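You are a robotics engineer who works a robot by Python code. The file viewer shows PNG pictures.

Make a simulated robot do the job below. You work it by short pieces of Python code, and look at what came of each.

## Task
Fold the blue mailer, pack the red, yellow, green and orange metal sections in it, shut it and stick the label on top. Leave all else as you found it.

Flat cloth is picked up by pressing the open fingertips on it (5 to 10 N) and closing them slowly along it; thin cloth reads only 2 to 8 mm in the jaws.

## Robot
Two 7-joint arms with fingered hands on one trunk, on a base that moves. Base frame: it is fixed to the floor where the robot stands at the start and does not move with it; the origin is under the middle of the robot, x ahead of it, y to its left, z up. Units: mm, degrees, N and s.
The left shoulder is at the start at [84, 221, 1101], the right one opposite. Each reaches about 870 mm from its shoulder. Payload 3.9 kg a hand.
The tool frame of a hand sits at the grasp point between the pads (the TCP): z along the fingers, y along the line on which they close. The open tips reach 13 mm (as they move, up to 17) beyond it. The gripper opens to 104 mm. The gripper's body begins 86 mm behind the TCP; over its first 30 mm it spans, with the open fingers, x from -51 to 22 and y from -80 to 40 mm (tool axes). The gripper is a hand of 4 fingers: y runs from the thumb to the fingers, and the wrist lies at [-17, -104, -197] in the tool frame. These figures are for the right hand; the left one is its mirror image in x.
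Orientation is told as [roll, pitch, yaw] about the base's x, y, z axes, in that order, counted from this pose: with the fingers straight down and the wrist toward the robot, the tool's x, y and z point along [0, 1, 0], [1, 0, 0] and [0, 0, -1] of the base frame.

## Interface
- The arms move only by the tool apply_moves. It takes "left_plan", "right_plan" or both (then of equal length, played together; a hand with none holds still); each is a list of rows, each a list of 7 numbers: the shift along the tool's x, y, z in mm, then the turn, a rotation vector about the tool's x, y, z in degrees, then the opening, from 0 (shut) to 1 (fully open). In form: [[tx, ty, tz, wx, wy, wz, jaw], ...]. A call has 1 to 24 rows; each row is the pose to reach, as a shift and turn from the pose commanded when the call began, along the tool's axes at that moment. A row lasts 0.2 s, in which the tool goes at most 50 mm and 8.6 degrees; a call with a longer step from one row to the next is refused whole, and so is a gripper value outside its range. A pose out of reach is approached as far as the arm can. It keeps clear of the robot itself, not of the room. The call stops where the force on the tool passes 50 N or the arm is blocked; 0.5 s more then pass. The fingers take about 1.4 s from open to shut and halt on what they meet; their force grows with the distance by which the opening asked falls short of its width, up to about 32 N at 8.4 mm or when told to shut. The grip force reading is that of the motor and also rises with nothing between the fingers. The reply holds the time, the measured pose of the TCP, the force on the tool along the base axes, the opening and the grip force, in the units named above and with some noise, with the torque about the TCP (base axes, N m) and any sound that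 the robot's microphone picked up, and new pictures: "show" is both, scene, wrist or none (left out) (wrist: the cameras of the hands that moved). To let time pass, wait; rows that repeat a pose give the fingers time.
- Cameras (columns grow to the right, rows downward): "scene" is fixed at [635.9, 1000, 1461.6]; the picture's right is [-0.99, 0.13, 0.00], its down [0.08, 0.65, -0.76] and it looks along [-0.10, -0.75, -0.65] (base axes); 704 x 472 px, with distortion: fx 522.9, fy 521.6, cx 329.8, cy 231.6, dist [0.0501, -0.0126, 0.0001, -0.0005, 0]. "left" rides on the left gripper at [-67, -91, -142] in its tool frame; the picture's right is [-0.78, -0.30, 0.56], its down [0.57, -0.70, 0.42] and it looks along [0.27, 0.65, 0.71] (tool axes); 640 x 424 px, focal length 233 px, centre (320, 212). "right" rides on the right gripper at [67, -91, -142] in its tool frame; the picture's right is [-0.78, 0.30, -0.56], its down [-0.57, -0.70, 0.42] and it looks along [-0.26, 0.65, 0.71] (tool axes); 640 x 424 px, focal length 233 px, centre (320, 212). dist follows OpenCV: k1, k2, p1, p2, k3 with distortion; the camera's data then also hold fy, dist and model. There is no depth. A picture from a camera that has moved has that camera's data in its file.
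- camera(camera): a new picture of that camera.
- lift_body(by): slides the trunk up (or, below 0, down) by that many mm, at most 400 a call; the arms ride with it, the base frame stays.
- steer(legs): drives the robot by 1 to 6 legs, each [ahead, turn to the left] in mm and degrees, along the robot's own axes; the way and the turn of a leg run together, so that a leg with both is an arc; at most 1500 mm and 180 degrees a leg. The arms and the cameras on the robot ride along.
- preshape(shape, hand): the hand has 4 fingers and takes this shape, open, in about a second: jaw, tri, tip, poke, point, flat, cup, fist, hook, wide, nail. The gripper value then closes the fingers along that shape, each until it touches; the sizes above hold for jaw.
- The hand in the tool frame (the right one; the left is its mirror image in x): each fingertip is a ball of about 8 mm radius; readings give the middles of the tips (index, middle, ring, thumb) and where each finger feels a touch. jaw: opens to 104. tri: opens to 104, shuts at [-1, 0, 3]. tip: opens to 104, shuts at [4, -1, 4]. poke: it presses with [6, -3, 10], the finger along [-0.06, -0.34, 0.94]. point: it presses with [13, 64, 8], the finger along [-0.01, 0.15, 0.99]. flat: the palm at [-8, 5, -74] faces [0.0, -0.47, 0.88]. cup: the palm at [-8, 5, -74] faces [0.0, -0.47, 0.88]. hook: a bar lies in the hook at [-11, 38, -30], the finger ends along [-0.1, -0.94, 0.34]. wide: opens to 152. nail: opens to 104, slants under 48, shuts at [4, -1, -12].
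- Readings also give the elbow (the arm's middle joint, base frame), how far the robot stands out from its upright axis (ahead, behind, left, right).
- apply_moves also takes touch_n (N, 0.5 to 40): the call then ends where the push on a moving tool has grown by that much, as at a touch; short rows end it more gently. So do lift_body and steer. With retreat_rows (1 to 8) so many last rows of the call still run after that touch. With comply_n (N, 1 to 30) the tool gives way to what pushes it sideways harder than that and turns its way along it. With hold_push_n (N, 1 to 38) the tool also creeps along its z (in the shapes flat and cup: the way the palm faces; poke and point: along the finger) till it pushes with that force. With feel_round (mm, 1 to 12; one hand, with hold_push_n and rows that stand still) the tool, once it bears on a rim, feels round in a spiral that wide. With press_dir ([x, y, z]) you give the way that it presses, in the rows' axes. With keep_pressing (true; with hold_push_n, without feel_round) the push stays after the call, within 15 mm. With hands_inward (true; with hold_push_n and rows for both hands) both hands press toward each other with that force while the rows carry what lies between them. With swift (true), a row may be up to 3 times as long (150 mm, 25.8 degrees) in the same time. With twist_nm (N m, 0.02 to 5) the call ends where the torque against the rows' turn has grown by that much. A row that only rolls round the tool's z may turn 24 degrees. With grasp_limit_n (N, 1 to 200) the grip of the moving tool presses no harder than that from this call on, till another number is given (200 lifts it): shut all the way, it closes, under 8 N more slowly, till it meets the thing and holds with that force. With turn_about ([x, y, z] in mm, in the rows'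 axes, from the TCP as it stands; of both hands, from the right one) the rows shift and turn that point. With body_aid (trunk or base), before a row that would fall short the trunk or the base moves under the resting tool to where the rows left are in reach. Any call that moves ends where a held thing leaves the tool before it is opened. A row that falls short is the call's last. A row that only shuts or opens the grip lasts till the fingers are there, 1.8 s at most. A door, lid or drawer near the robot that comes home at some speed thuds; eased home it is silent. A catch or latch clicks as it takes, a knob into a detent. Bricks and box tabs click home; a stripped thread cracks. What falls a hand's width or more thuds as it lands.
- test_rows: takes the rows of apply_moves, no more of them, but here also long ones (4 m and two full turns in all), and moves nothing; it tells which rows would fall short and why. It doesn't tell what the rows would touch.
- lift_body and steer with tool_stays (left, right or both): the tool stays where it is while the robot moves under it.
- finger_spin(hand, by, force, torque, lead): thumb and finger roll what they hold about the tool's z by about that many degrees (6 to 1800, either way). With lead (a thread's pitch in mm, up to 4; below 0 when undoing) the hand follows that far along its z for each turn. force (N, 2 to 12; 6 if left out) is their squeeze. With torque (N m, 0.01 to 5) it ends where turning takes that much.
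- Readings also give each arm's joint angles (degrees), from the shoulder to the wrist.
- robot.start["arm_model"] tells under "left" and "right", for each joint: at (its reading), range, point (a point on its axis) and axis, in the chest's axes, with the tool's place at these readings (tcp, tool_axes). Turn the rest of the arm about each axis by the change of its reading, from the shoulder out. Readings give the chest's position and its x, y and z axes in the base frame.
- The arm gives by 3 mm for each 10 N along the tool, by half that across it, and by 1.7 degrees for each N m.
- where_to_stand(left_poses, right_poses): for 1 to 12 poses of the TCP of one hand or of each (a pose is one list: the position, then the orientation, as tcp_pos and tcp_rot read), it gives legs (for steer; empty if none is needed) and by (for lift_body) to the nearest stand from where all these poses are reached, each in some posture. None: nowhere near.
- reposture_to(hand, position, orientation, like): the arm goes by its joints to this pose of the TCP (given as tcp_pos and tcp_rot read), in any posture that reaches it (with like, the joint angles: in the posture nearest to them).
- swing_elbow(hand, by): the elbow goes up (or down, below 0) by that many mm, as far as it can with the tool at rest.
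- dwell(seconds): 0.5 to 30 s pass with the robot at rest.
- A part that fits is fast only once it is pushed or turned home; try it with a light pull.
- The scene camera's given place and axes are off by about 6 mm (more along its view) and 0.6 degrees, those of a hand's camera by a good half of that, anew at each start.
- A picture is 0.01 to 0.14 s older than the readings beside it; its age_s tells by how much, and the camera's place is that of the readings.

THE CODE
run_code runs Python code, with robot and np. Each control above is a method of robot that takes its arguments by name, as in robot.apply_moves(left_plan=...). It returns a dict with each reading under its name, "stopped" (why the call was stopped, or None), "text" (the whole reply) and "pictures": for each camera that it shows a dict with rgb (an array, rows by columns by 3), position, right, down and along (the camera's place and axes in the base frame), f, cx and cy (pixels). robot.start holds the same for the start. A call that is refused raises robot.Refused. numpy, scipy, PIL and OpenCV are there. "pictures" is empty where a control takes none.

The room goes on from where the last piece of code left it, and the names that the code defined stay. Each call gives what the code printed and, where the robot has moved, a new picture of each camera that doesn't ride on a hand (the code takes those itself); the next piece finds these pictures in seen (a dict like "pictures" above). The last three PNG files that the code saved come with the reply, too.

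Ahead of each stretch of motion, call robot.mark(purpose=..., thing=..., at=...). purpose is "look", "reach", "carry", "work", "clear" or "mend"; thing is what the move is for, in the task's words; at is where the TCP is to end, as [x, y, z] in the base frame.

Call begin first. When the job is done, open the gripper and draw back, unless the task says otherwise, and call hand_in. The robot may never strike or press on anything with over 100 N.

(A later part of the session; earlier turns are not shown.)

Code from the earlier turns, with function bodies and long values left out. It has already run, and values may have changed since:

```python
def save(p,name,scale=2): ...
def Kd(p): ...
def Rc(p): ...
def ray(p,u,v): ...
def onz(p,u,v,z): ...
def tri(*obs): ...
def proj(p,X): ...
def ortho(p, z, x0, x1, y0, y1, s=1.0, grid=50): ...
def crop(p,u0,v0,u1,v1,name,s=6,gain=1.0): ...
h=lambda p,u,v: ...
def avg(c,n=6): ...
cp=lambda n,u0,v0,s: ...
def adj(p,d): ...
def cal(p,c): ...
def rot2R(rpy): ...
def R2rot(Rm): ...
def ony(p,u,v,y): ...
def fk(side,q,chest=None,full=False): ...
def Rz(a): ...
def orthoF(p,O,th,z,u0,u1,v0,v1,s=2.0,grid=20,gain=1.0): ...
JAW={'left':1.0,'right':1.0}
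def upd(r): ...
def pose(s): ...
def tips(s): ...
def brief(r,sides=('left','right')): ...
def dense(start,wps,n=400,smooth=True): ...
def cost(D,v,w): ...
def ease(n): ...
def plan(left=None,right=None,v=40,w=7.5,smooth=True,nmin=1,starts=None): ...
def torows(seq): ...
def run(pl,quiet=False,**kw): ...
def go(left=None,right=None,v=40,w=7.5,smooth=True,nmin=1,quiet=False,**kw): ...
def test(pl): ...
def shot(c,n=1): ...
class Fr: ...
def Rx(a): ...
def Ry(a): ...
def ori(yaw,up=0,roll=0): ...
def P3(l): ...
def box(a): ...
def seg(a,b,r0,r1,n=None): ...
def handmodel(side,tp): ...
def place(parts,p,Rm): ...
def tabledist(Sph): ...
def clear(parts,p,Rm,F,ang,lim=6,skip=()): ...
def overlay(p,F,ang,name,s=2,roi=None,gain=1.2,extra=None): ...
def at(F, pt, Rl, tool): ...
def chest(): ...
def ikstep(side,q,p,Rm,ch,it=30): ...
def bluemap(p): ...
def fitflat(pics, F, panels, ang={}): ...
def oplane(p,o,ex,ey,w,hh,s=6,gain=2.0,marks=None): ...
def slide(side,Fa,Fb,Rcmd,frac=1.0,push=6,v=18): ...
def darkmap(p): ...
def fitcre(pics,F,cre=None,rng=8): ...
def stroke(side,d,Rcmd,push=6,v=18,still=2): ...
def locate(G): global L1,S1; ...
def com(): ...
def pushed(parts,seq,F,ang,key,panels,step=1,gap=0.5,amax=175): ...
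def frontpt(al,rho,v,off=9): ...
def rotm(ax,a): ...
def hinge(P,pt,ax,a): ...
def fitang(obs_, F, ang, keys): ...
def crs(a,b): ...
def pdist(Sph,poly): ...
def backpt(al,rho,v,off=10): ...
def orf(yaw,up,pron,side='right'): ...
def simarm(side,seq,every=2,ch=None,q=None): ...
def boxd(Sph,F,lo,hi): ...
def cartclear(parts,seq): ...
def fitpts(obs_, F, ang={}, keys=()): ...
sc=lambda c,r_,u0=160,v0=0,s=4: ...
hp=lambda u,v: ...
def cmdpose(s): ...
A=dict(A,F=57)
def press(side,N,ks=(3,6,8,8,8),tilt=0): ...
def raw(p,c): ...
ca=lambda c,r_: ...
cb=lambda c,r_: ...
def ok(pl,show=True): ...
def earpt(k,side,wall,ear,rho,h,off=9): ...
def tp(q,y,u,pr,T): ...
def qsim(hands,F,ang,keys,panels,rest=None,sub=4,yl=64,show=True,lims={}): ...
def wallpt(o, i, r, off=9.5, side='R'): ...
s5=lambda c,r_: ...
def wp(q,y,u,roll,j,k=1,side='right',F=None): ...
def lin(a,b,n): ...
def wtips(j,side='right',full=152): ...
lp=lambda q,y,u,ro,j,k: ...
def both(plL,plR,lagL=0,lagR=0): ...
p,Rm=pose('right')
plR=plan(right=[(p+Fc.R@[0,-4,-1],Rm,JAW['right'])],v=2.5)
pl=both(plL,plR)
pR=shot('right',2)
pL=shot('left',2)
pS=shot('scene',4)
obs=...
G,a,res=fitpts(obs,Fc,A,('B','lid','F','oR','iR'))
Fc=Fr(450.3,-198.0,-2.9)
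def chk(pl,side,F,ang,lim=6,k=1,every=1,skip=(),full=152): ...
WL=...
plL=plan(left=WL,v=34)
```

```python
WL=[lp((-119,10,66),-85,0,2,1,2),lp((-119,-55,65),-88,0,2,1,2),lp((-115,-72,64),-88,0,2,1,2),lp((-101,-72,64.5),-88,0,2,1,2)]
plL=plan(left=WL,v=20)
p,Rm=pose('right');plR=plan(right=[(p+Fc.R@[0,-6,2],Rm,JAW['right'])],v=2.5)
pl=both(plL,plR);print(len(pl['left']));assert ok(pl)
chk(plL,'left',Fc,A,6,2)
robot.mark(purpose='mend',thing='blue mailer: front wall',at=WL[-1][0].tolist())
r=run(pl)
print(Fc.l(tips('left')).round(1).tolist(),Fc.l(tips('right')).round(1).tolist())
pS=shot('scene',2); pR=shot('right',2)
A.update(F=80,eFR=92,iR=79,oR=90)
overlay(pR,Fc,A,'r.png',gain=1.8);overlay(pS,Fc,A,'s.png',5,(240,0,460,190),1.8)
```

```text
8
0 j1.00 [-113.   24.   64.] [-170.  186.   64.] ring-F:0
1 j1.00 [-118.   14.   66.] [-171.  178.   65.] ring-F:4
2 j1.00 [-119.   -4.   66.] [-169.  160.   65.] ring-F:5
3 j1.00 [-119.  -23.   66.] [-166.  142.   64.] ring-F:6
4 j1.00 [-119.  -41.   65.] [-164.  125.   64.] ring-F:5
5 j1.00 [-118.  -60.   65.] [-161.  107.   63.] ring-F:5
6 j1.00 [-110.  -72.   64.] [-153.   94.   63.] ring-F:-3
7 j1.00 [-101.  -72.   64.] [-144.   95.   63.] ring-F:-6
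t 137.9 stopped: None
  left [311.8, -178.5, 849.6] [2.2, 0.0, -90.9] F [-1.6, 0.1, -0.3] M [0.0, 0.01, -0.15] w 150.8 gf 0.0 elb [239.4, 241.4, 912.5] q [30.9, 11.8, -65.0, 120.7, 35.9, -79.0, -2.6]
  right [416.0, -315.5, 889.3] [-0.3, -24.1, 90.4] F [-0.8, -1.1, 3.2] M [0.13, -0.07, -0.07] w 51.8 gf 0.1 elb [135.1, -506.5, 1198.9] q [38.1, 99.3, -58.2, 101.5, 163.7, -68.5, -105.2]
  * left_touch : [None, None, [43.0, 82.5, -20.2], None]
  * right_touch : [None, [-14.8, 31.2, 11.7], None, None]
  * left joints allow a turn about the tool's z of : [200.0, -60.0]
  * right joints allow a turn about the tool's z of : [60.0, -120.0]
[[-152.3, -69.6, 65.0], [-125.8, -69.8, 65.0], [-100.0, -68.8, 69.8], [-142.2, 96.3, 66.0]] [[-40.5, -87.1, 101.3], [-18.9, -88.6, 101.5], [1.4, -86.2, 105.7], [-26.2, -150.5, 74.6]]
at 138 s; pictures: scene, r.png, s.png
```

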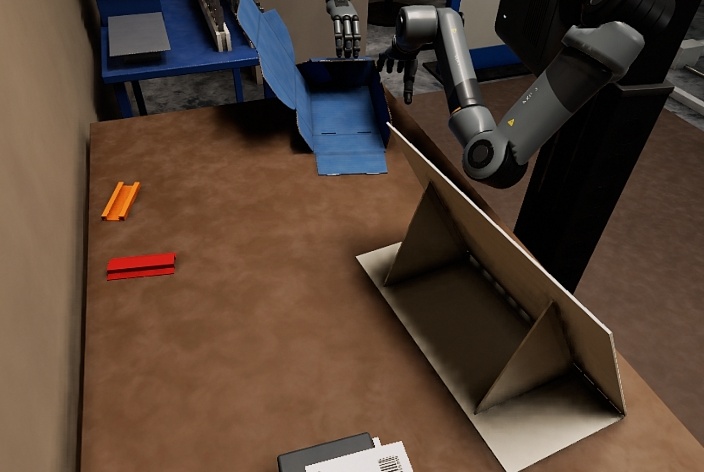

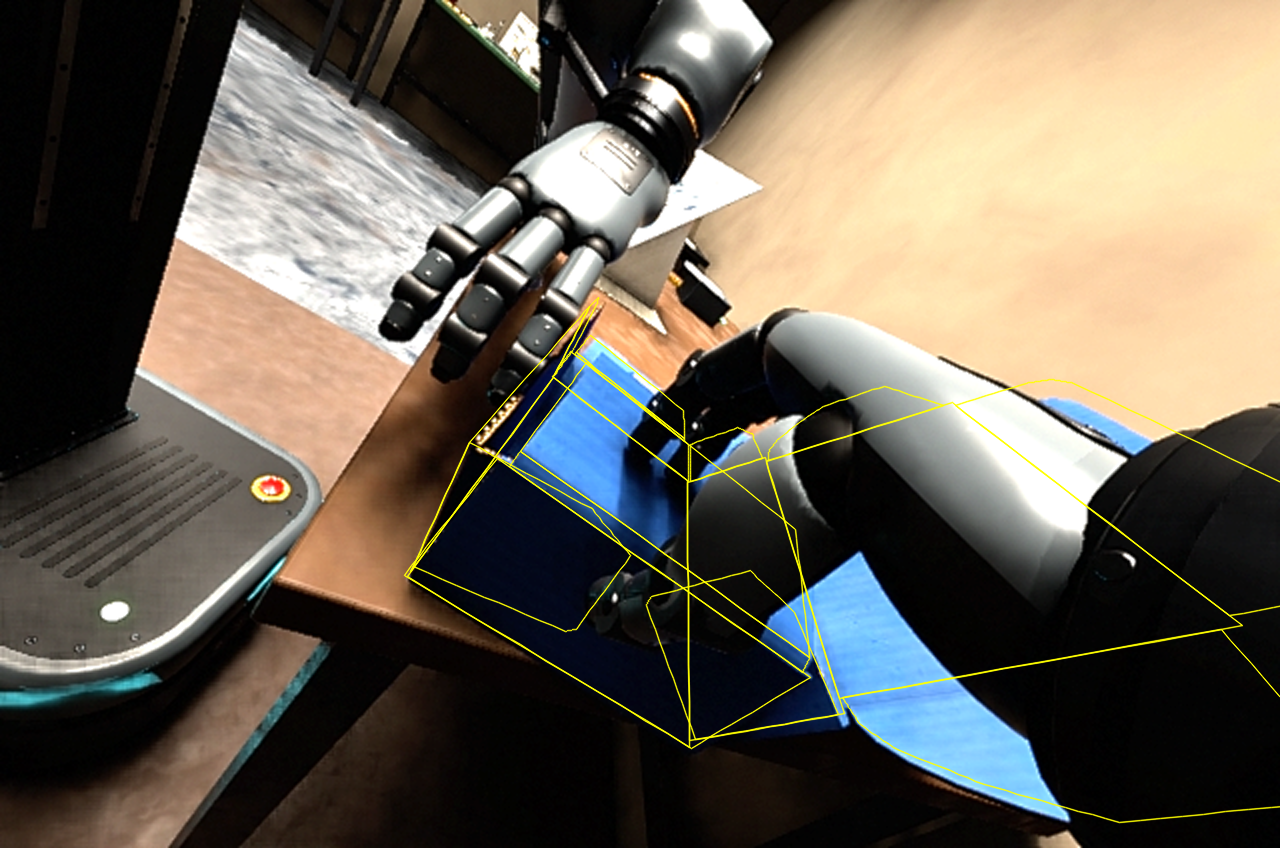

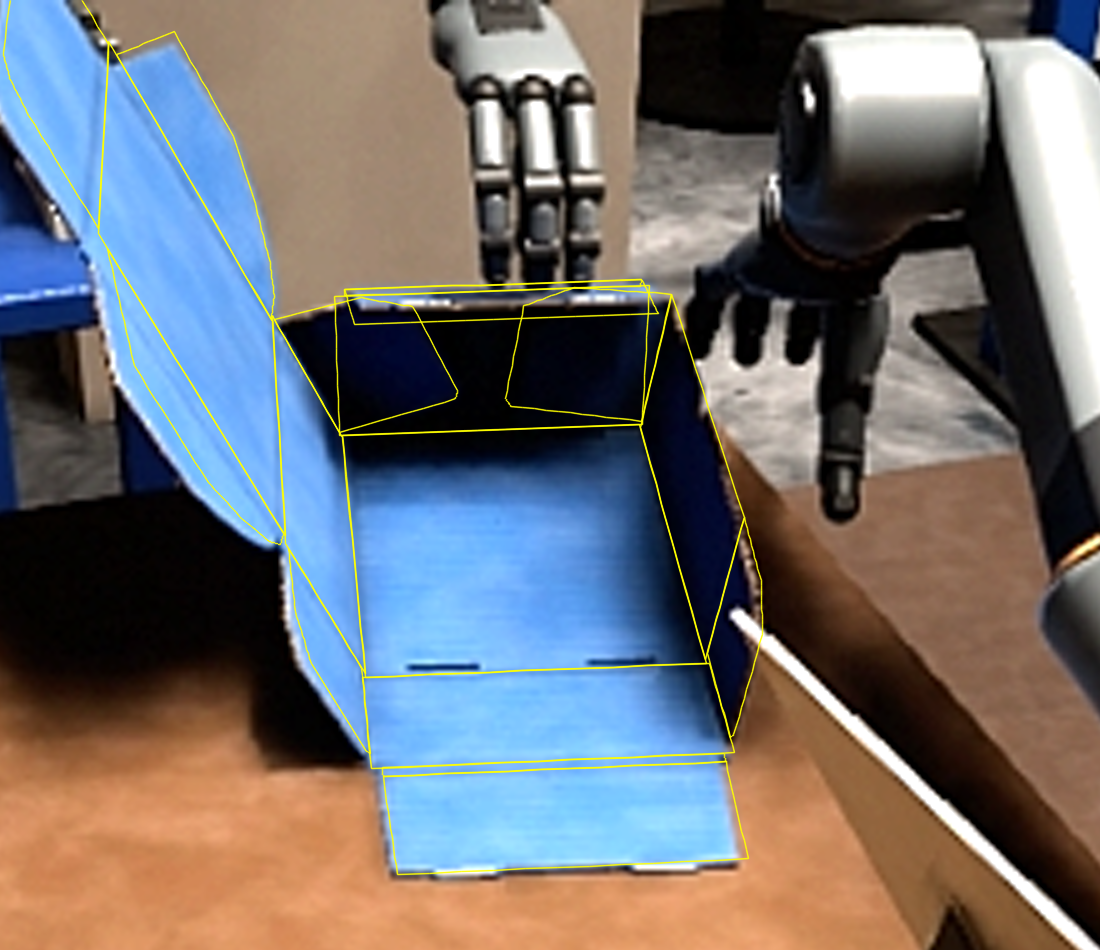

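```python
p,Rm=pose('left');plL=plan(left=[(p+Fc.R@[14.5,0,-2],Rm,1.0)],v=5)
p,Rm=pose('right');plR=plan(right=[(p+Fc.R@[0,2,-7],Rm,JAW['right'])],v=2.5)
pl=both(plL,plR,lagR=2);print(len(pl['left']));assert ok(pl)
robot.mark(purpose='work',thing='blue mailer: front wall',at=pl['left'][-1][0].tolist())
r=run(pl)
print(Fc.l(tips('left')).round(1).tolist(),Fc.l(tips('right')).round(1).tolist())
pS=shot('scene',2); pR=shot('right',3)
A.update(F=90,eFR=90,iR=82,oR=90,B=62)
overlay(pR,Fc,A,'r.png',gain=1.8);overlay(pS,Fc,A,'s.png',5,(240,0,460,190),1.8);crop(pR,190,180,310,310,'r2.png',8,2.2)
```

```text
6
t 139.1 stopped: None
  left [324.0, -179.5, 846.7] [2.4, -0.1, -91.4] F [-4.3, 1.3, -0.4] M [-0.08, -0.07, -0.27] w 150.8 gf 0.0 elb [248.7, 241.5, 921.1] q [33.1, 12.8, -64.4, 118.8, 38.5, -77.0, -3.4]
  right [417.6, -314.0, 886.5] [-0.9, -24.6, 90.4] F [1.0, -5.7, 15.3] M [0.55, -0.09, -0.06] w 51.5 gf 0.1 elb [138.8, -503.5, 1201.0] q [37.7, 98.7, -58.1, 101.1, 163.8, -68.1, -105.8]
  * left_touch : [None, None, [42.7, 83.2, -19.1], None]
  * right_touch : [[13.8, 35.4, 13.3], [-11.7, 30.8, 12.7], None, None]
  * left joints allow a turn about the tool's z of : [190.0, -70.0]
  * right joints allow a turn about the tool's z of : [60.0, -120.0]
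[[-140.8, -69.9, 62.2], [-114.4, -70.3, 62.3], [-88.6, -69.5, 67.2], [-129.3, 96.0, 63.0]] [[-38.9, -85.6, 98.7], [-17.2, -85.7, 100.4], [3.0, -84.9, 103.5], [-24.6, -148.7, 71.5]]
at 139 s; pictures: scene, r.png, s.png, r2.png
```

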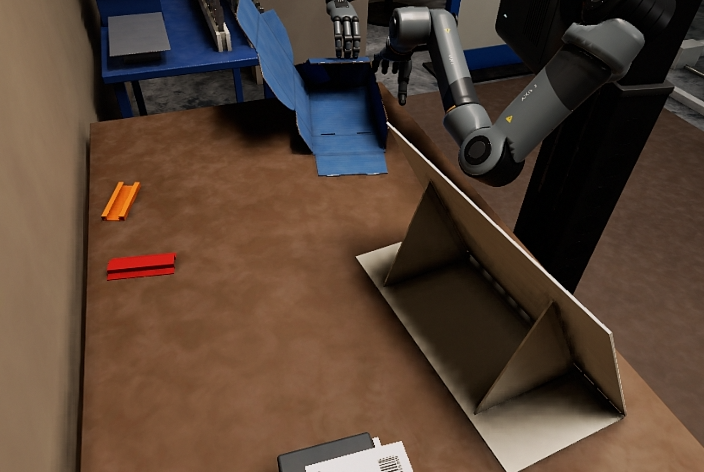

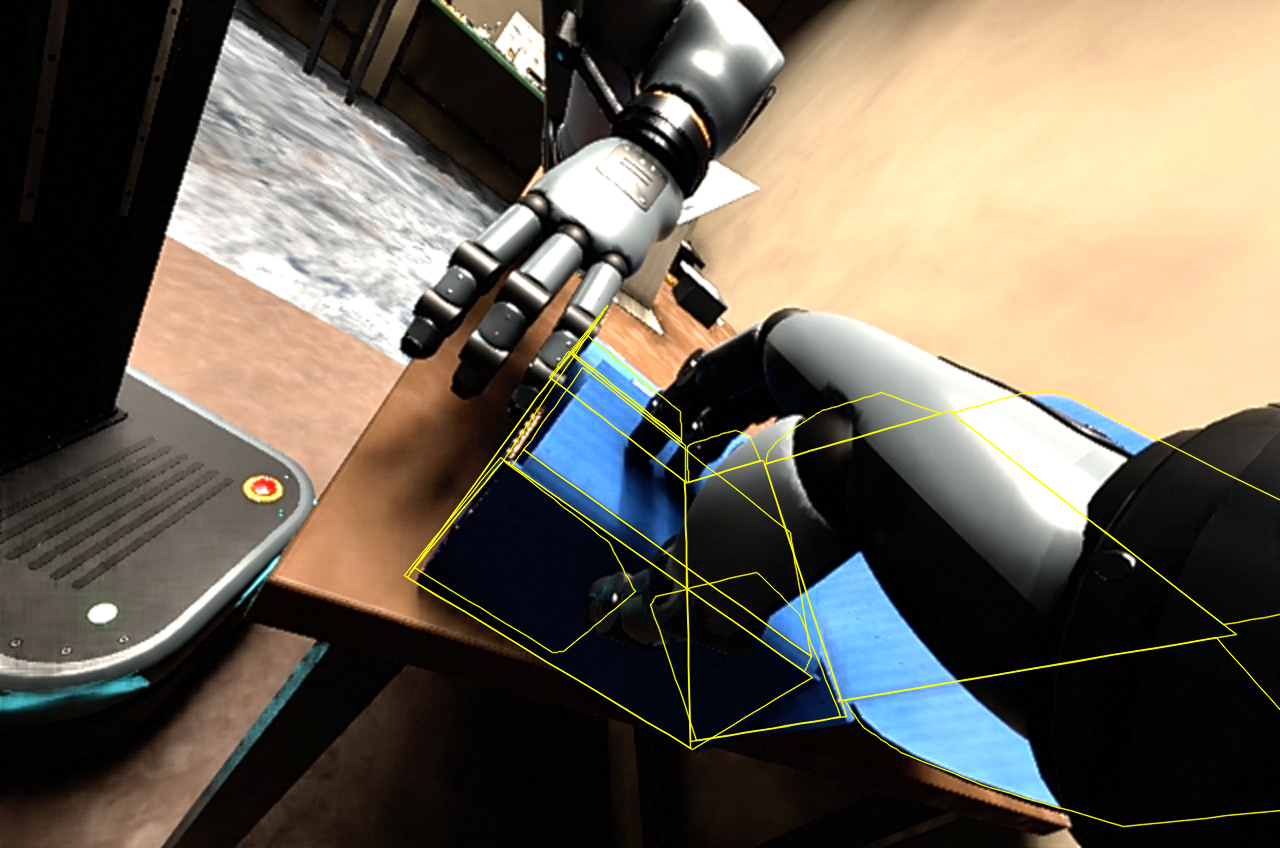

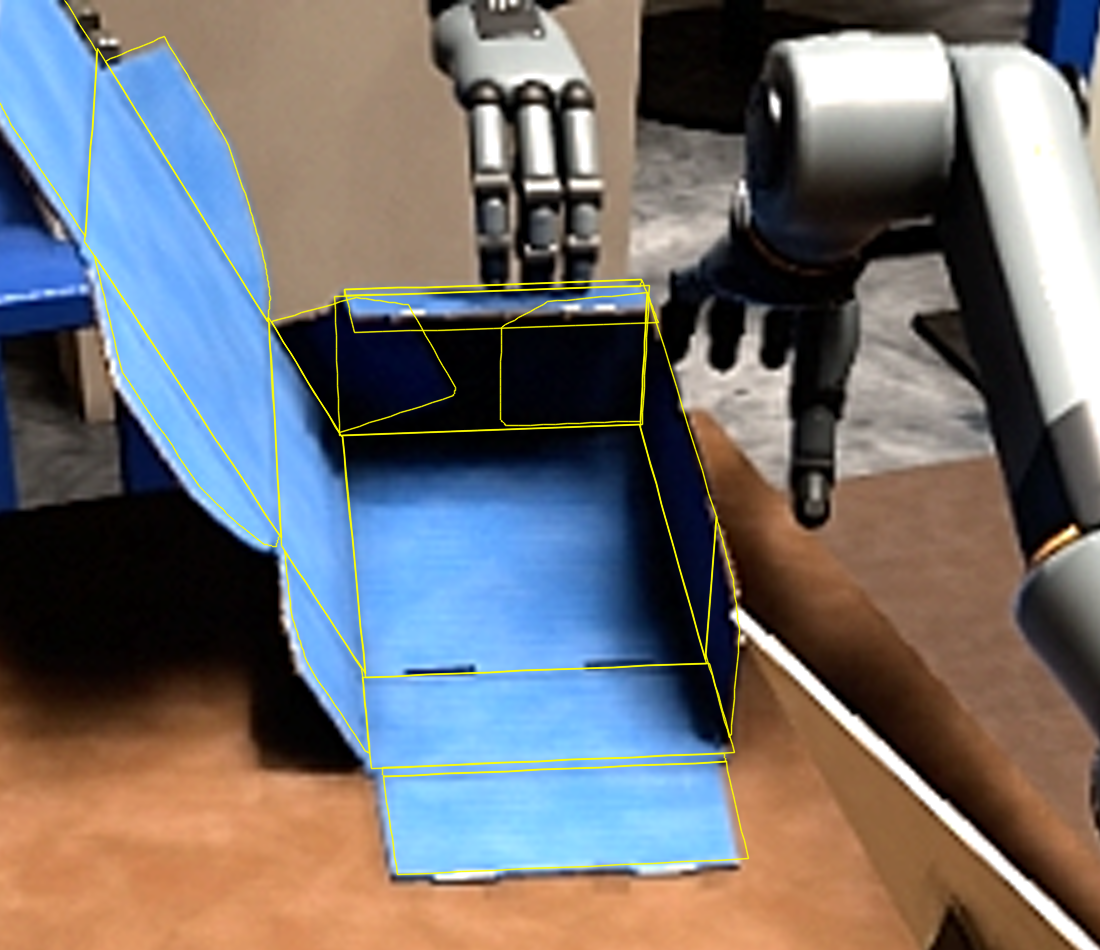

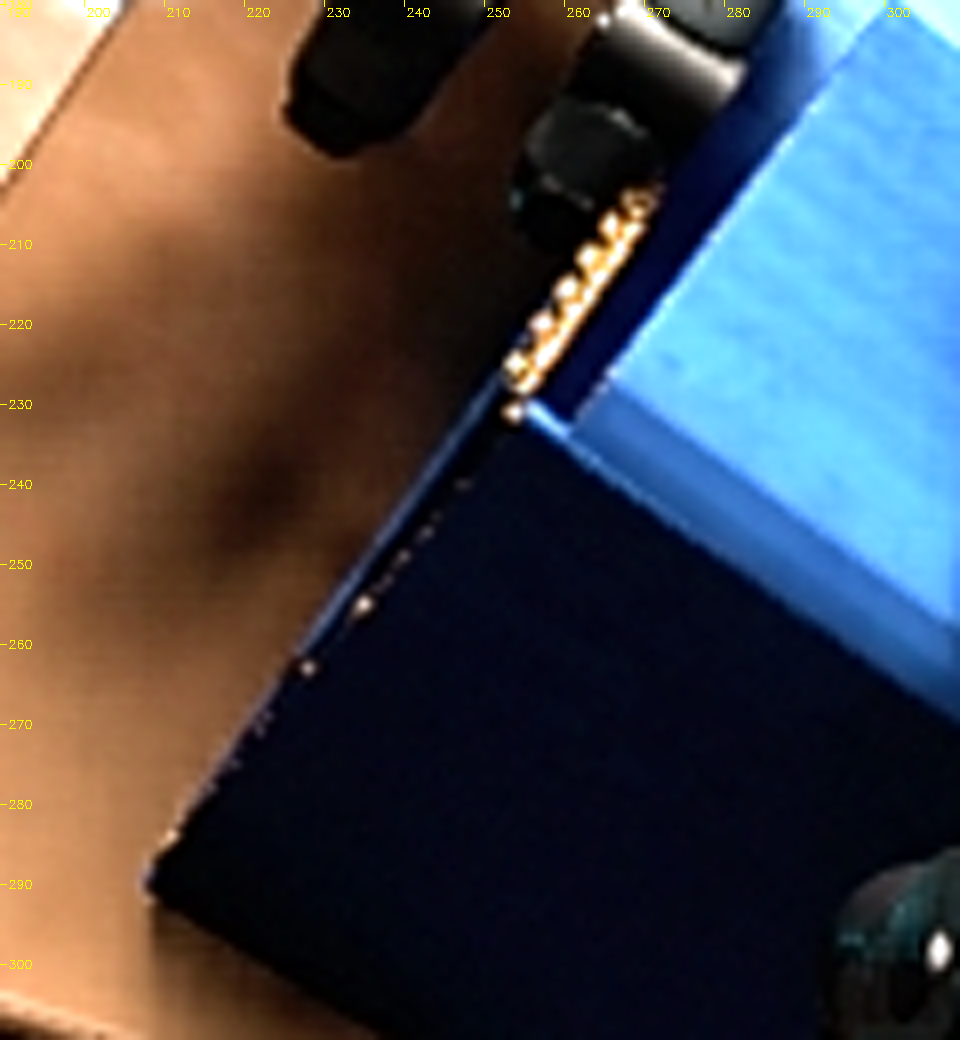

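```python
Fc=Fr(452.8,-197.3,-2.9);A.update(F=89,oR=91,iR=74,B=61.5,lid=-1,eBR=105)
def edge(B,lid): return box(dict(B=B,lid=lid))['T'][3][[0,2]]
print(edge(61.5,-1),edge(90,9))
e0=edge(61.5,-1)
WL=[lp((-158,-55,85),-86,2,2,1,0),lp((-110,-15,190),-66,16,0,.85,0),lp((40,10,290),-45,30,0,.68,0),lp((205,10,304),-32,36,0,.56,0),lp((e0[0]+24,10,e0[1]+12),-30,36,0,.55,0),lp((e0[0]+26,10,e0[1]-20),-30,36,0,.55,0)]
plL=plan(left=WL,v=42);print(len(plL['left']),ok(plL))
chk(plL,'left',Fc,A,10,0);q=simarm('left',plL['left'],4)
WL2=[]
for B,l in[(64,1),(72,3),(81,6),(90,9)]:
    e=edge(B,l);WL2.append(lp((e[0]+15,10,e[1]-20),-30,36,0,.55,0))
pl2=plan(left=WL+WL2,v=42);print(ok(pl2));simarm('left',WL2,1,q=q)
for w,(B,l) in zip(WL2,[(64,1),(72,3),(81,6),(90,9)]): print(clear(handmodel('left',wtips(.55,'left')),*w[:2],Fc,dict(A,B=B,lid=l),12))
```

```text
[233.2 270.9] [ 45.1 307.6]
17 True
0 j1.00 [-143.  -73.   62.] [-132.   95.   63.] ring-F:0 ring-iR:8
1 j1.00 [-151.  -65.   71.] [-144.  103.   69.] ring-F:9
2 j0.99 [-155.  -50.   94.] [-157.  115.   85.] 
3 j0.94 [-142.  -36.  127.] [-161.  121.  107.] 
4 j0.89 [-126.  -23.  163.] [-159.  122.  132.] 
5 j0.85 [-108.  -14.  193.] [-153.  117.  153.] 
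6 j0.80 [-78.  -8. 227.] [-131.  111.  181.] 
7 j0.76 [-42.  -2. 255.] [-101.  105.  204.] 
8 j0.72 [ -3.   4. 276.] [-65.  99. 221.] 
9 j0.68 [ 39.  10. 290.] [-26.  92. 231.] 
10 j0.65 [ 81.  12. 296.] [ 16.  86. 237.] 
11 j0.62 [123.  11. 300.] [ 58.  78. 241.] 
12 j0.59 [165.  10. 303.] [100.  69. 244.] 
13 j0.56 [207.  10. 304.] [143.  63. 245.] 
14 j0.55 [248.  10. 293.] [183.  61. 235.] 
15 j0.55 [259.  10. 265.] [194.  60. 208.] thumb-lid:-6 thumb-T:-6
16 j0.55 [259.  10. 251.] [195.  60. 193.] index-T:4 thumb-lid:-8 thumb-T:-0
0 [ 324. -180.  847.] q [ 33.  13. -64. 119.  39. -77.  -3.] e 0 elb [248. 243. 923.] wr [ 335.  -75. 1044.]
4 [ 320. -141.  938.] q [ 25.  18. -58. 138.  28. -80.  11.] e 0 elb [214. 275. 906.] wr [ 295.    1. 1109.]
8 [ 426. -140. 1048.] q [ 32.  10. -46. 134.  16. -80.  22.] e 0 elb [246. 235. 920.] wr [ 330.   14. 1177.]
12 [ 589. -159. 1074.] q [ 43.   4. -38. 106.   6. -64.  27.] e 0 elb [287. 194. 956.] wr [ 444.  -24. 1177.]
16 [ 683. -168. 1022.] q [ 47.   0. -37.  83.   1. -48.  30.] e 0 elb [298. 173. 971.] wr [ 524.  -46. 1120.]
True
0 [ 653. -167. 1032.] q [ 44.   1. -38.  91.  -1. -53.  30.] e 0 elb [288. 178. 959.] wr [ 494.  -44. 1130.]
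1 [ 605. -164. 1050.] q [ 40.   1. -40. 101.  -3. -60.  31.] e 0 elb [274. 182. 945.] wr [ 446.  -41. 1148.]
2 [ 545. -161. 1061.] q [ 35.   0. -45. 112.  -8. -68.  32.] e 0 elb [253. 184. 928.] wr [ 386.  -39. 1158.]
3 [ 484. -158. 1059.] q [ 30.   1. -51. 121. -14. -74.  34.] e 0 elb [229. 189. 911.] wr [ 325.  -36. 1157.]
index-T:-5 middle-T:10 thumb-lid:4
index-T:-5 middle-T:10
index-T:-5 middle-T:10
index-T:-5 middle-T:10
at 139 s; pictures: scene
```

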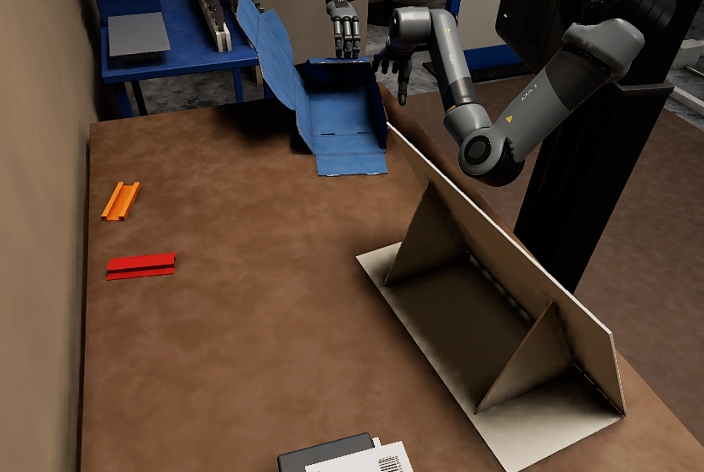

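```python
WL=[lp((-158,-55,85),-86,2,2,1,0),lp((-105,-15,190),-66,12,0,.88,0),lp((40,10,285),-45,20,0,.74,0),lp((205,10,302),-28,21,0,.65,0),lp((e0[0]+21,10,e0[1]+12),-26,21,0,.64,0),lp((e0[0]+24,10,e0[1]-20),-26,21,0,.64,0)]
plL=plan(left=WL,v=42);print(len(plL['left']));assert ok(plL)
chk({'left':plL['left'][-4:]},'left',Fc,A,14,0)
WL2=[lp((edge(B,l)[0]+14,10,edge(B,l)[1]-20),-26,21,0,.64,0) for B,l in[(64,1),(72,3),(81,6),(90,11)]]
assert ok(plan(left=WL+WL2,v=42))
robot.mark(purpose='reach',thing='blue mailer: lid',at=WL[-1][0].tolist())
r=run(plL,touch_n=None) if False else run(plL)
print(Fc.l(tips('left')).round(1).tolist(),Fc.l(tips('right')).round(1).tolist(),r['right_ft_force'])
pS=shot('scene',2); pR=shot('right',3);pL=shot('left',2)
overlay(pL,Fc,A,'l.png',gain=1.2);overlay(pS,Fc,A,'s.png',5,(220,0,440,190),1.8);crop(pR,190,180,310,310,'r2.png',8,2.2)
```

```text
17
0 j0.65 [208.  10. 302.] [118.  70. 262.] 
1 j0.64 [246.  10. 291.] [156.  68. 251.] 
2 j0.64 [257.  10. 265.] [167.  67. 225.] index-T:11
3 j0.64 [257.  10. 251.] [167.  67. 211.] index-T:5
t 143.5 stopped: None
  left [673.2, -162.9, 1027.8] [0.0, -20.7, -28.3] F [-0.8, 0.0, 0.6] M [0.04, 0.0, 0.0] w 94.5 gf 0.0 elb [356.3, 208.2, 1050.3] q [64.8, 12.8, -51.0, 82.6, 21.8, -62.9, 45.7]
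  * right_touch : [None, [-11.6, 33.3, 12.6], None, None]
  * left joints allow a turn about the tool's z of : [90.0, -70.0]
[[260.0, 12.1, 244.8], [273.2, 31.6, 246.7], [281.1, 54.1, 250.1], [170.9, 67.6, 208.6]] [[-42.0, -85.9, 97.4], [-21.2, -85.2, 98.1], [-0.2, -85.0, 102.1], [-27.7, -149.0, 70.2]] [1.1, -1.4, 12.1]
at 144 s; pictures: scene, l.png, s.png, r2.png
```

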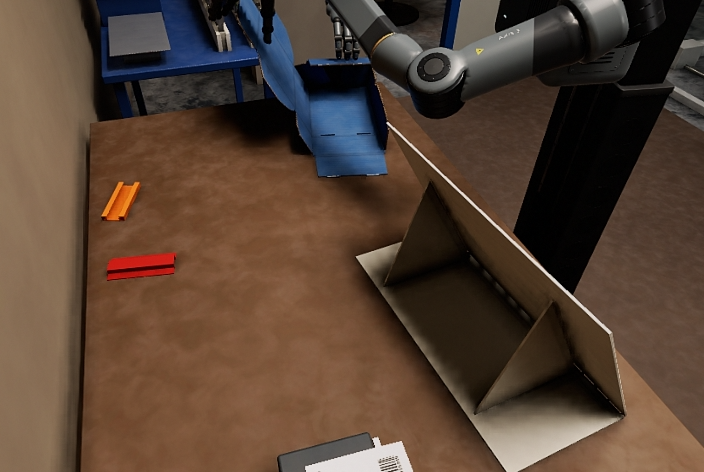

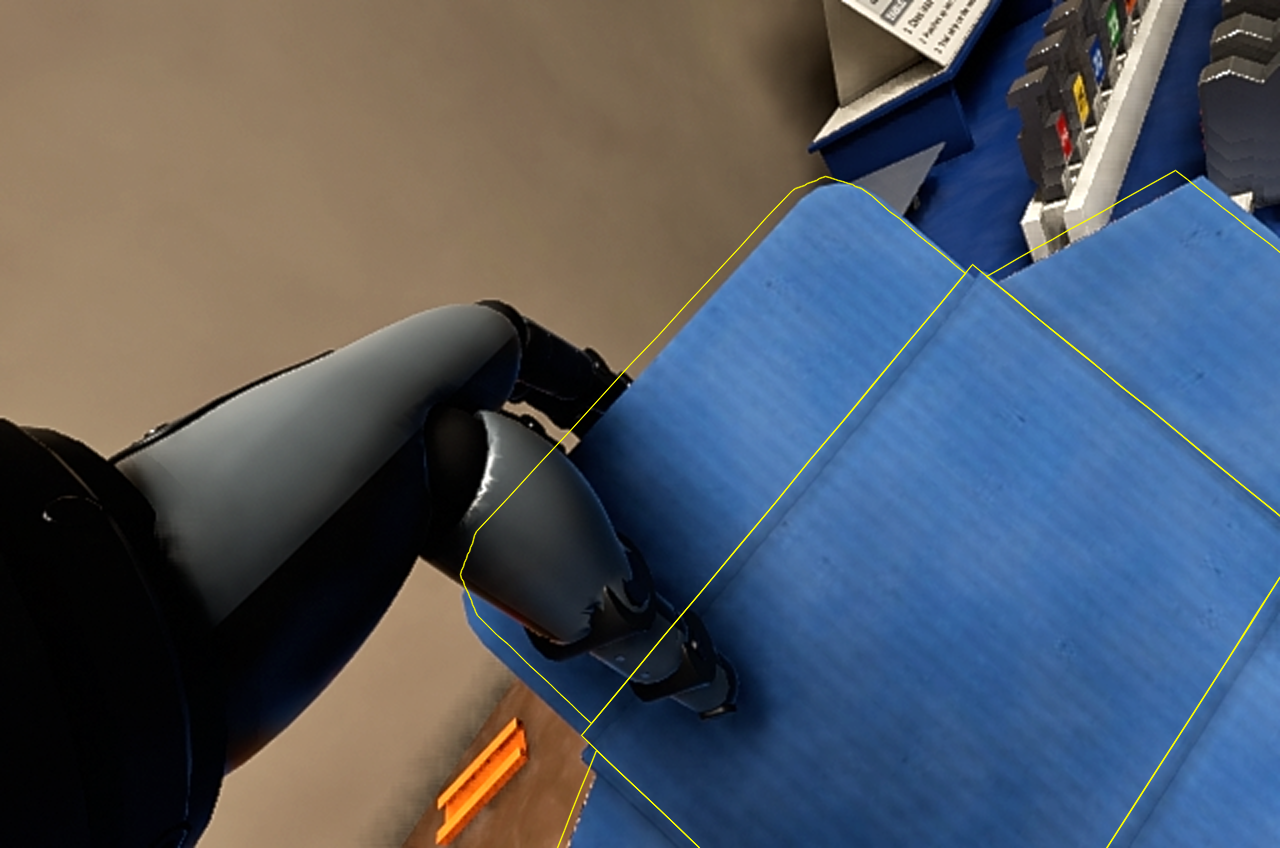

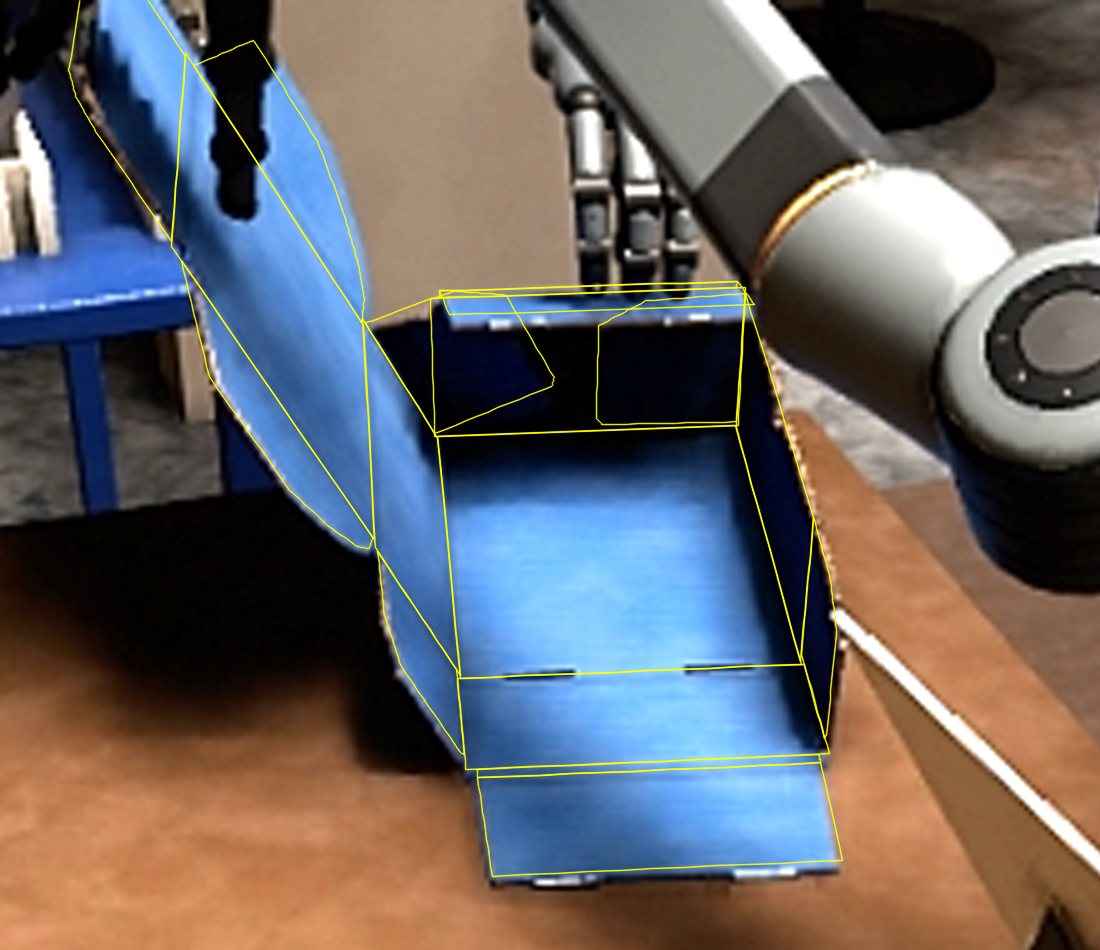

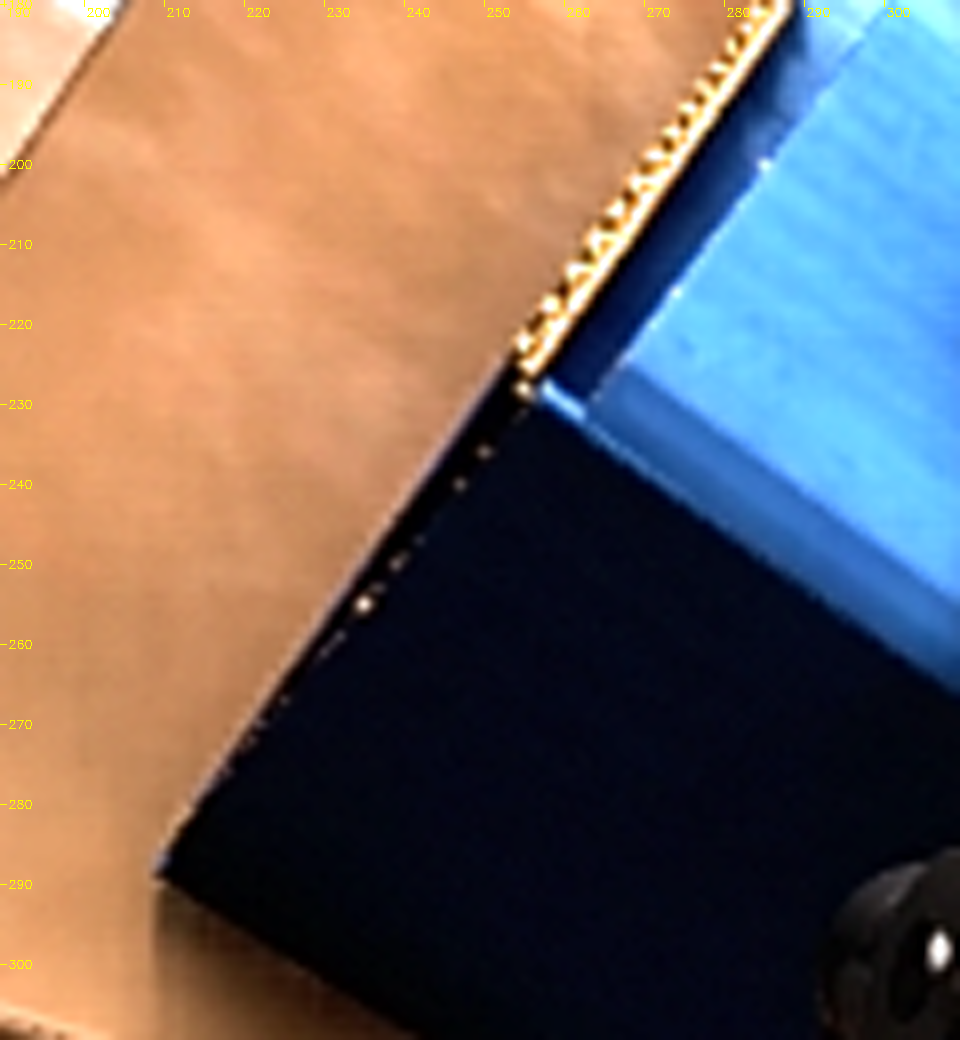

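```python
WL2=[lp((edge(B,l)[0]+15,11,edge(B,l)[1]-22),-26,21,0,.64,0) for B,l in[(64,1),(72,3),(81,6),(90,8)]]
plL=plan(left=WL2,v=22)
p,Rm=pose('right');plR=plan(right=[(p+Fc.R@[0,0,6],Rm,JAW['right'])],v=4)
pl=both(plL,plR,lagL=1);print(len(pl['left']));assert ok(pl)
robot.mark(purpose='work',thing='blue mailer: back wall and lid',at=WL2[-1][0].tolist())
r=run(pl)
print(Fc.l(tips('left')).round(1).tolist(),Fc.l(tips('right')).round(1).tolist())
pS=shot('scene',2); pR=shot('right',3);pL=shot('left',2)
A.update(B=90,lid=8,eBR=90)
overlay(pL,Fc,A,'l.png',gain=1.2);overlay(pS,Fc,A,'s.png',5,(220,0,440,190),1.8);overlay(pR,Fc,A,'r.png',gain=2)
```

```text
14
t 147.3 stopped: None
  left [474.4, -152.2, 1070.0] [-0.2, -21.0, -28.5] F [0.4, -0.9, 1.2] M [-0.04, 0.01, 0.0] w 93.1 gf 0.0 elb [334.6, 229.6, 1018.0] q [56.8, 15.7, -55.1, 122.5, 13.4, -93.1, 58.3]
  right [415.6, -313.4, 884.9] [-0.3, -24.1, 90.4] F [0.8, -1.2, 3.0] M [0.13, -0.02, -0.03] w 52.5 gf 0.1 elb [135.4, -505.4, 1200.9] q [37.8, 99.2, -58.0, 102.0, 163.5, -67.9, -105.1]
  * left_touch : [[-15.1, 41.9, -14.3], None, None, None]
  * right_touch : [None, [-12.8, 33.6, 13.1], None, None]
  * left joints allow a turn about the tool's z of : [240.0, -30.0]
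  * right joints allow a turn about the tool's z of : [60.0, -120.0]
[[58.4, 14.5, 285.4], [74.0, 32.1, 289.1], [82.0, 54.6, 292.5], [-28.1, 68.4, 250.5]] [[-43.4, -85.8, 96.9], [-22.5, -85.1, 97.5], [-1.5, -85.0, 101.3], [-29.2, -149.2, 70.2]]
at 147 s; pictures: scene, l.png, s.png, r.png
```

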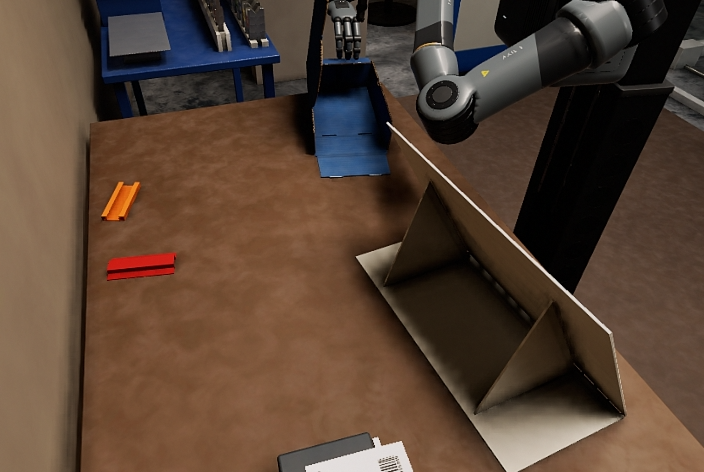

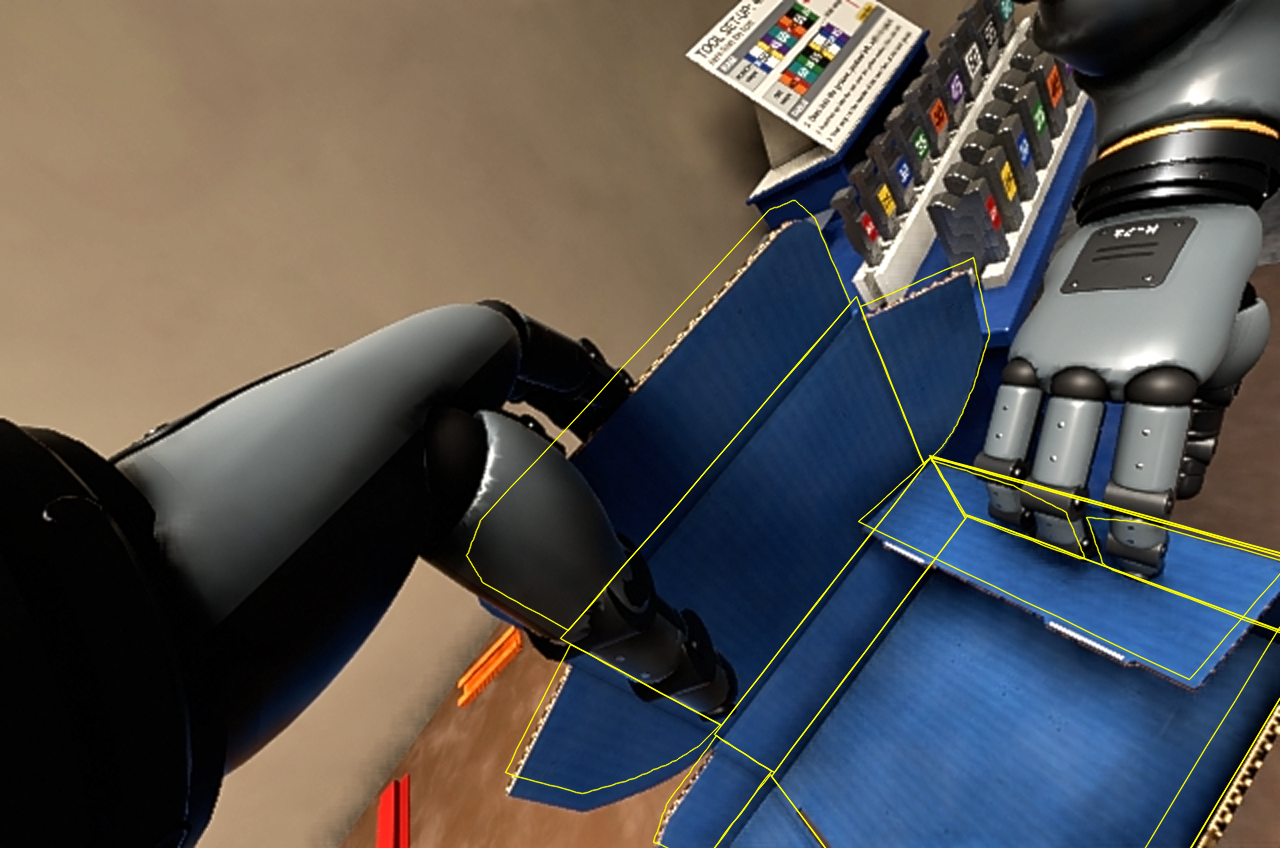

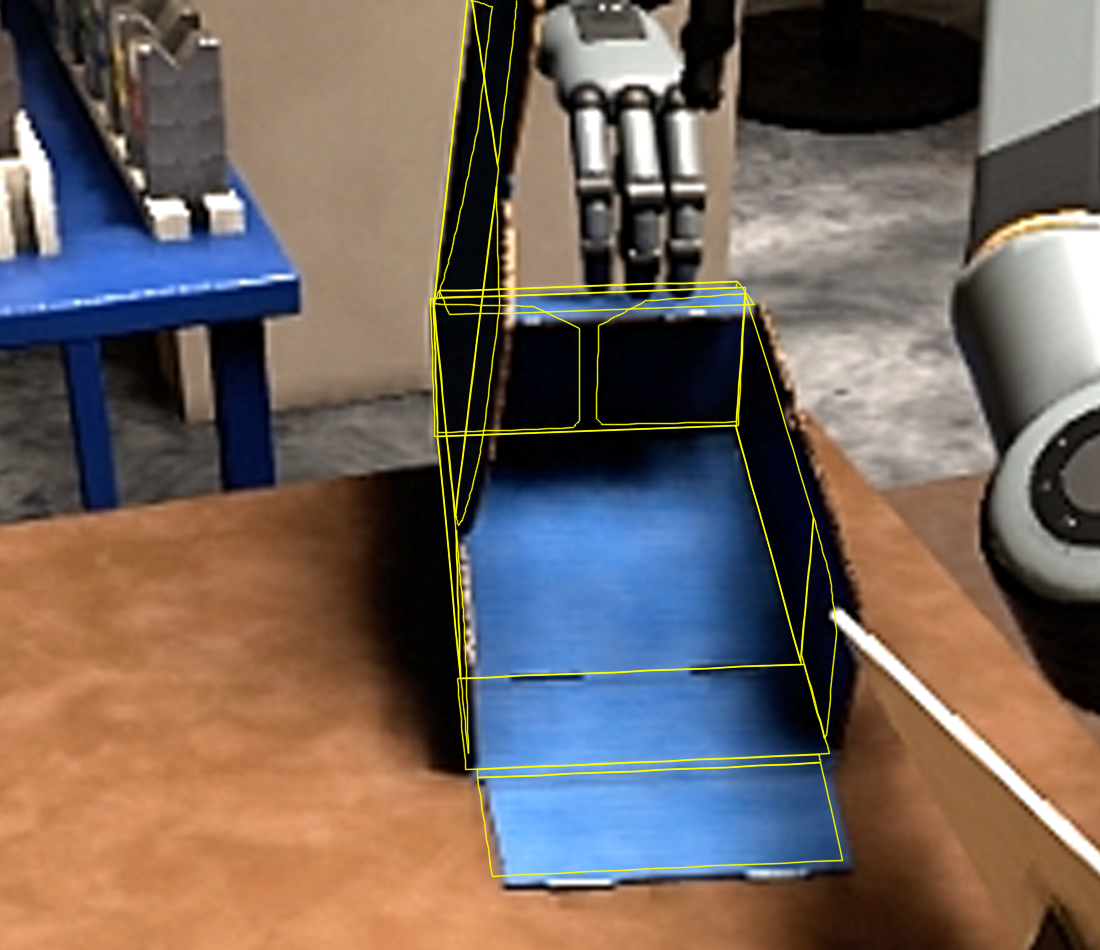

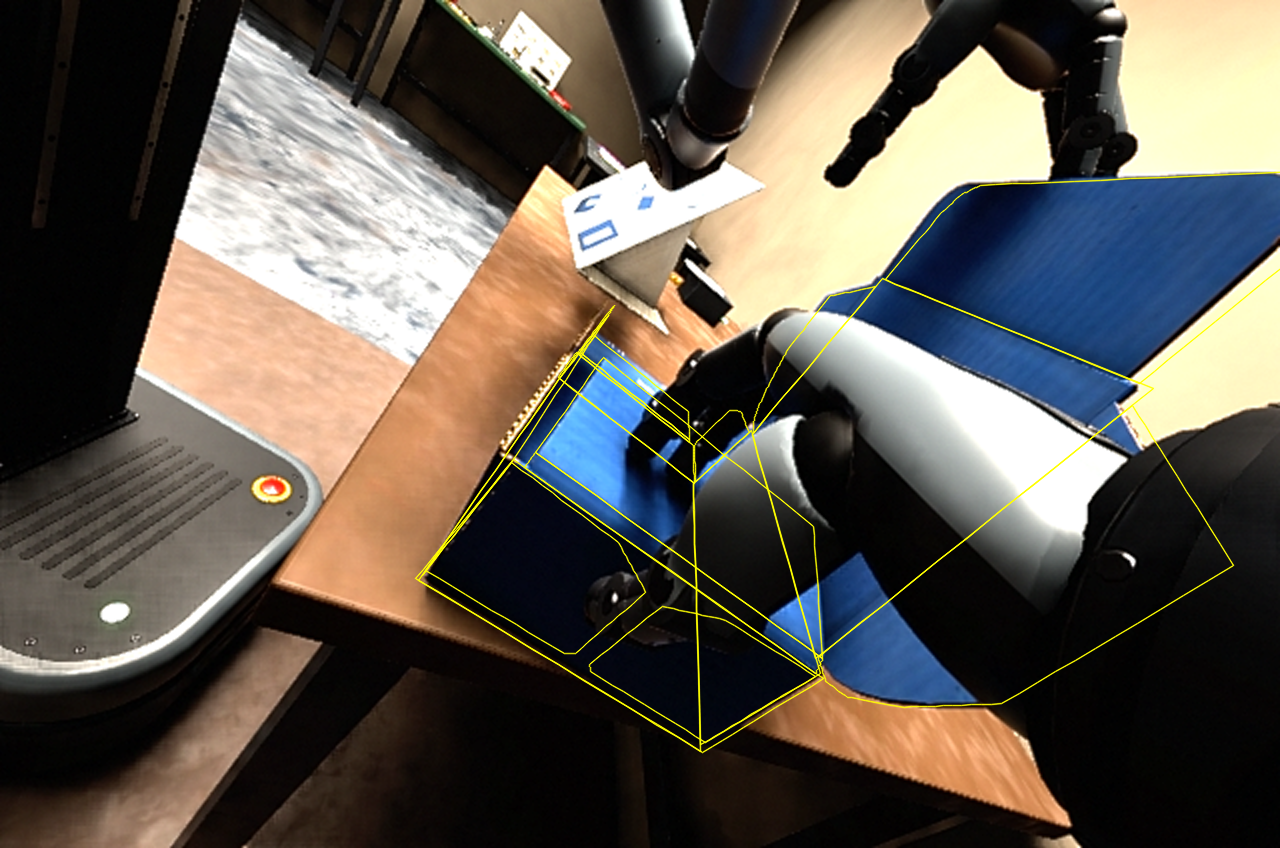

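```python
s5b=lambda c,r_:(220+c/5-.5,r_/5-.5)
obs=[(pS,('iL',1),*s5b(851,870)),(pS,('iL',2),*s5b(505,886)),(pS,[-43.5,117.7,0],*s5b(726,670)),(pS,[43.5,117.7,0],*s5b(547,678)),(pR,('oR',1),*hp(507,457)),(pR,('oR',0),*hp(423,586)),(pR,('F',1),*hp(501,450)),
 (pL,('iR',1),*hp(1199,688)),(pL,('iR',2),*hp(866,533)),(pS,('F',1),*s5b(760,305)),(pR,('oR',2),*hp(822,678))]
G,a,res=fitpts(obs,Fc,A,('F','oR','iR'));print(G.o,G.th,a,res)
Fc=Fr(451.5,-196.0,-2.6)
print(Fc.l(tips('right')).round(1).tolist())
def pinch(f,t,u0,yaw=90,side='right',F=None,roll=0):
    # f: finger (v,z), t: thumb (v,z) -> waypoint, fingers toward +v for right hand
    F=F or Fc;s=1 if side=='right' else -1
    dv=s*(f[0]-t[0]);dz=f[1]-t[1];d=np.hypot(dv,dz);j=max((d-16)/152,0);up=np.degrees(np.arctan2(dz,dv))+np.degrees(1.7/d)
    T=wtips(j,side);return (*at(F,[u0,(f[0]+t[0])/2,(f[1]+t[1])/2],ori(s*yaw,up,roll),[0,0,(T[1][2]+T[3][2])/2]),j)
K=[((-83,91),(-141,68)),((-80,82),(-135.5,64)),((-82,66),(-133.5,57)),((-90,51),(-133.5,49)),((-101,41),(-133.5,41))]
W=[pinch(f,t,-27,91) for f,t in K]
pl=plan(right=W,v=7,w=3.5);print([round(w[2],3) for w in pl['right']],ok(pl))
chk(pl,'right',Fc,dict(A,iR=180),2,skip=('iR','sR'))
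```

```text
[ 450.9 -192.7  797.8] -2.3114298287454504 {'B': 90, 'lid': 8, 'dR': np.float64(15.8), 'eBR': 90, 'F': np.float64(85.4), 'eFR': 90, 'oR': np.float64(86.5), 'iR': np.float64(84.8)} [ 1.  -1.1 -0.1 -0.7  0.5 -1.1  0.1 -1.   0.6  2.3 -2.7 -7.6  0.2 -0.7 -0.4  1.2 -0.7 -1.2 -0.6 -1.7 -0.1  0.5]
[[-42.5, -86.9, 96.9], [-21.6, -86.2, 97.5], [-0.6, -86.2, 101.3], [-28.6, -150.3, 70.2]]
[0.34, 0.331, 0.308, 0.285, 0.265, 0.248, 0.225, 0.197, 0.157, 0.123, 0.109] True
0 j0.34 [-21. -86.  97.] [ -29. -149.   71.] 
1 j0.33 [-19. -85.  95.] [ -28. -146.   70.] 
2 j0.31 [-16. -83.  91.] [ -26. -141.   68.] 
3 j0.28 [-16. -80.  84.] [ -27. -136.   65.] 
4 j0.27 [-16. -80.  76.] [ -27. -135.   62.] 
5 j0.25 [-16. -81.  70.] [ -27. -134.   59.] thumb-oR:2
6 j0.23 [-16. -83.  63.] [ -27. -133.   55.] thumb-oR:1
7 j0.20 [-16. -87.  55.] [ -27. -133.   52.] thumb-oR:1
8 j0.16 [-16. -93.  48.] [ -27. -133.   47.] thumb-oR:1
9 j0.12 [-16. -98.  43.] [ -27. -133.   43.] thumb-oR:1
10 j0.11 [ -16. -101.   41.] [ -27. -134.   41.] thumb-oR:1
at 147 s; pictures: scene
```

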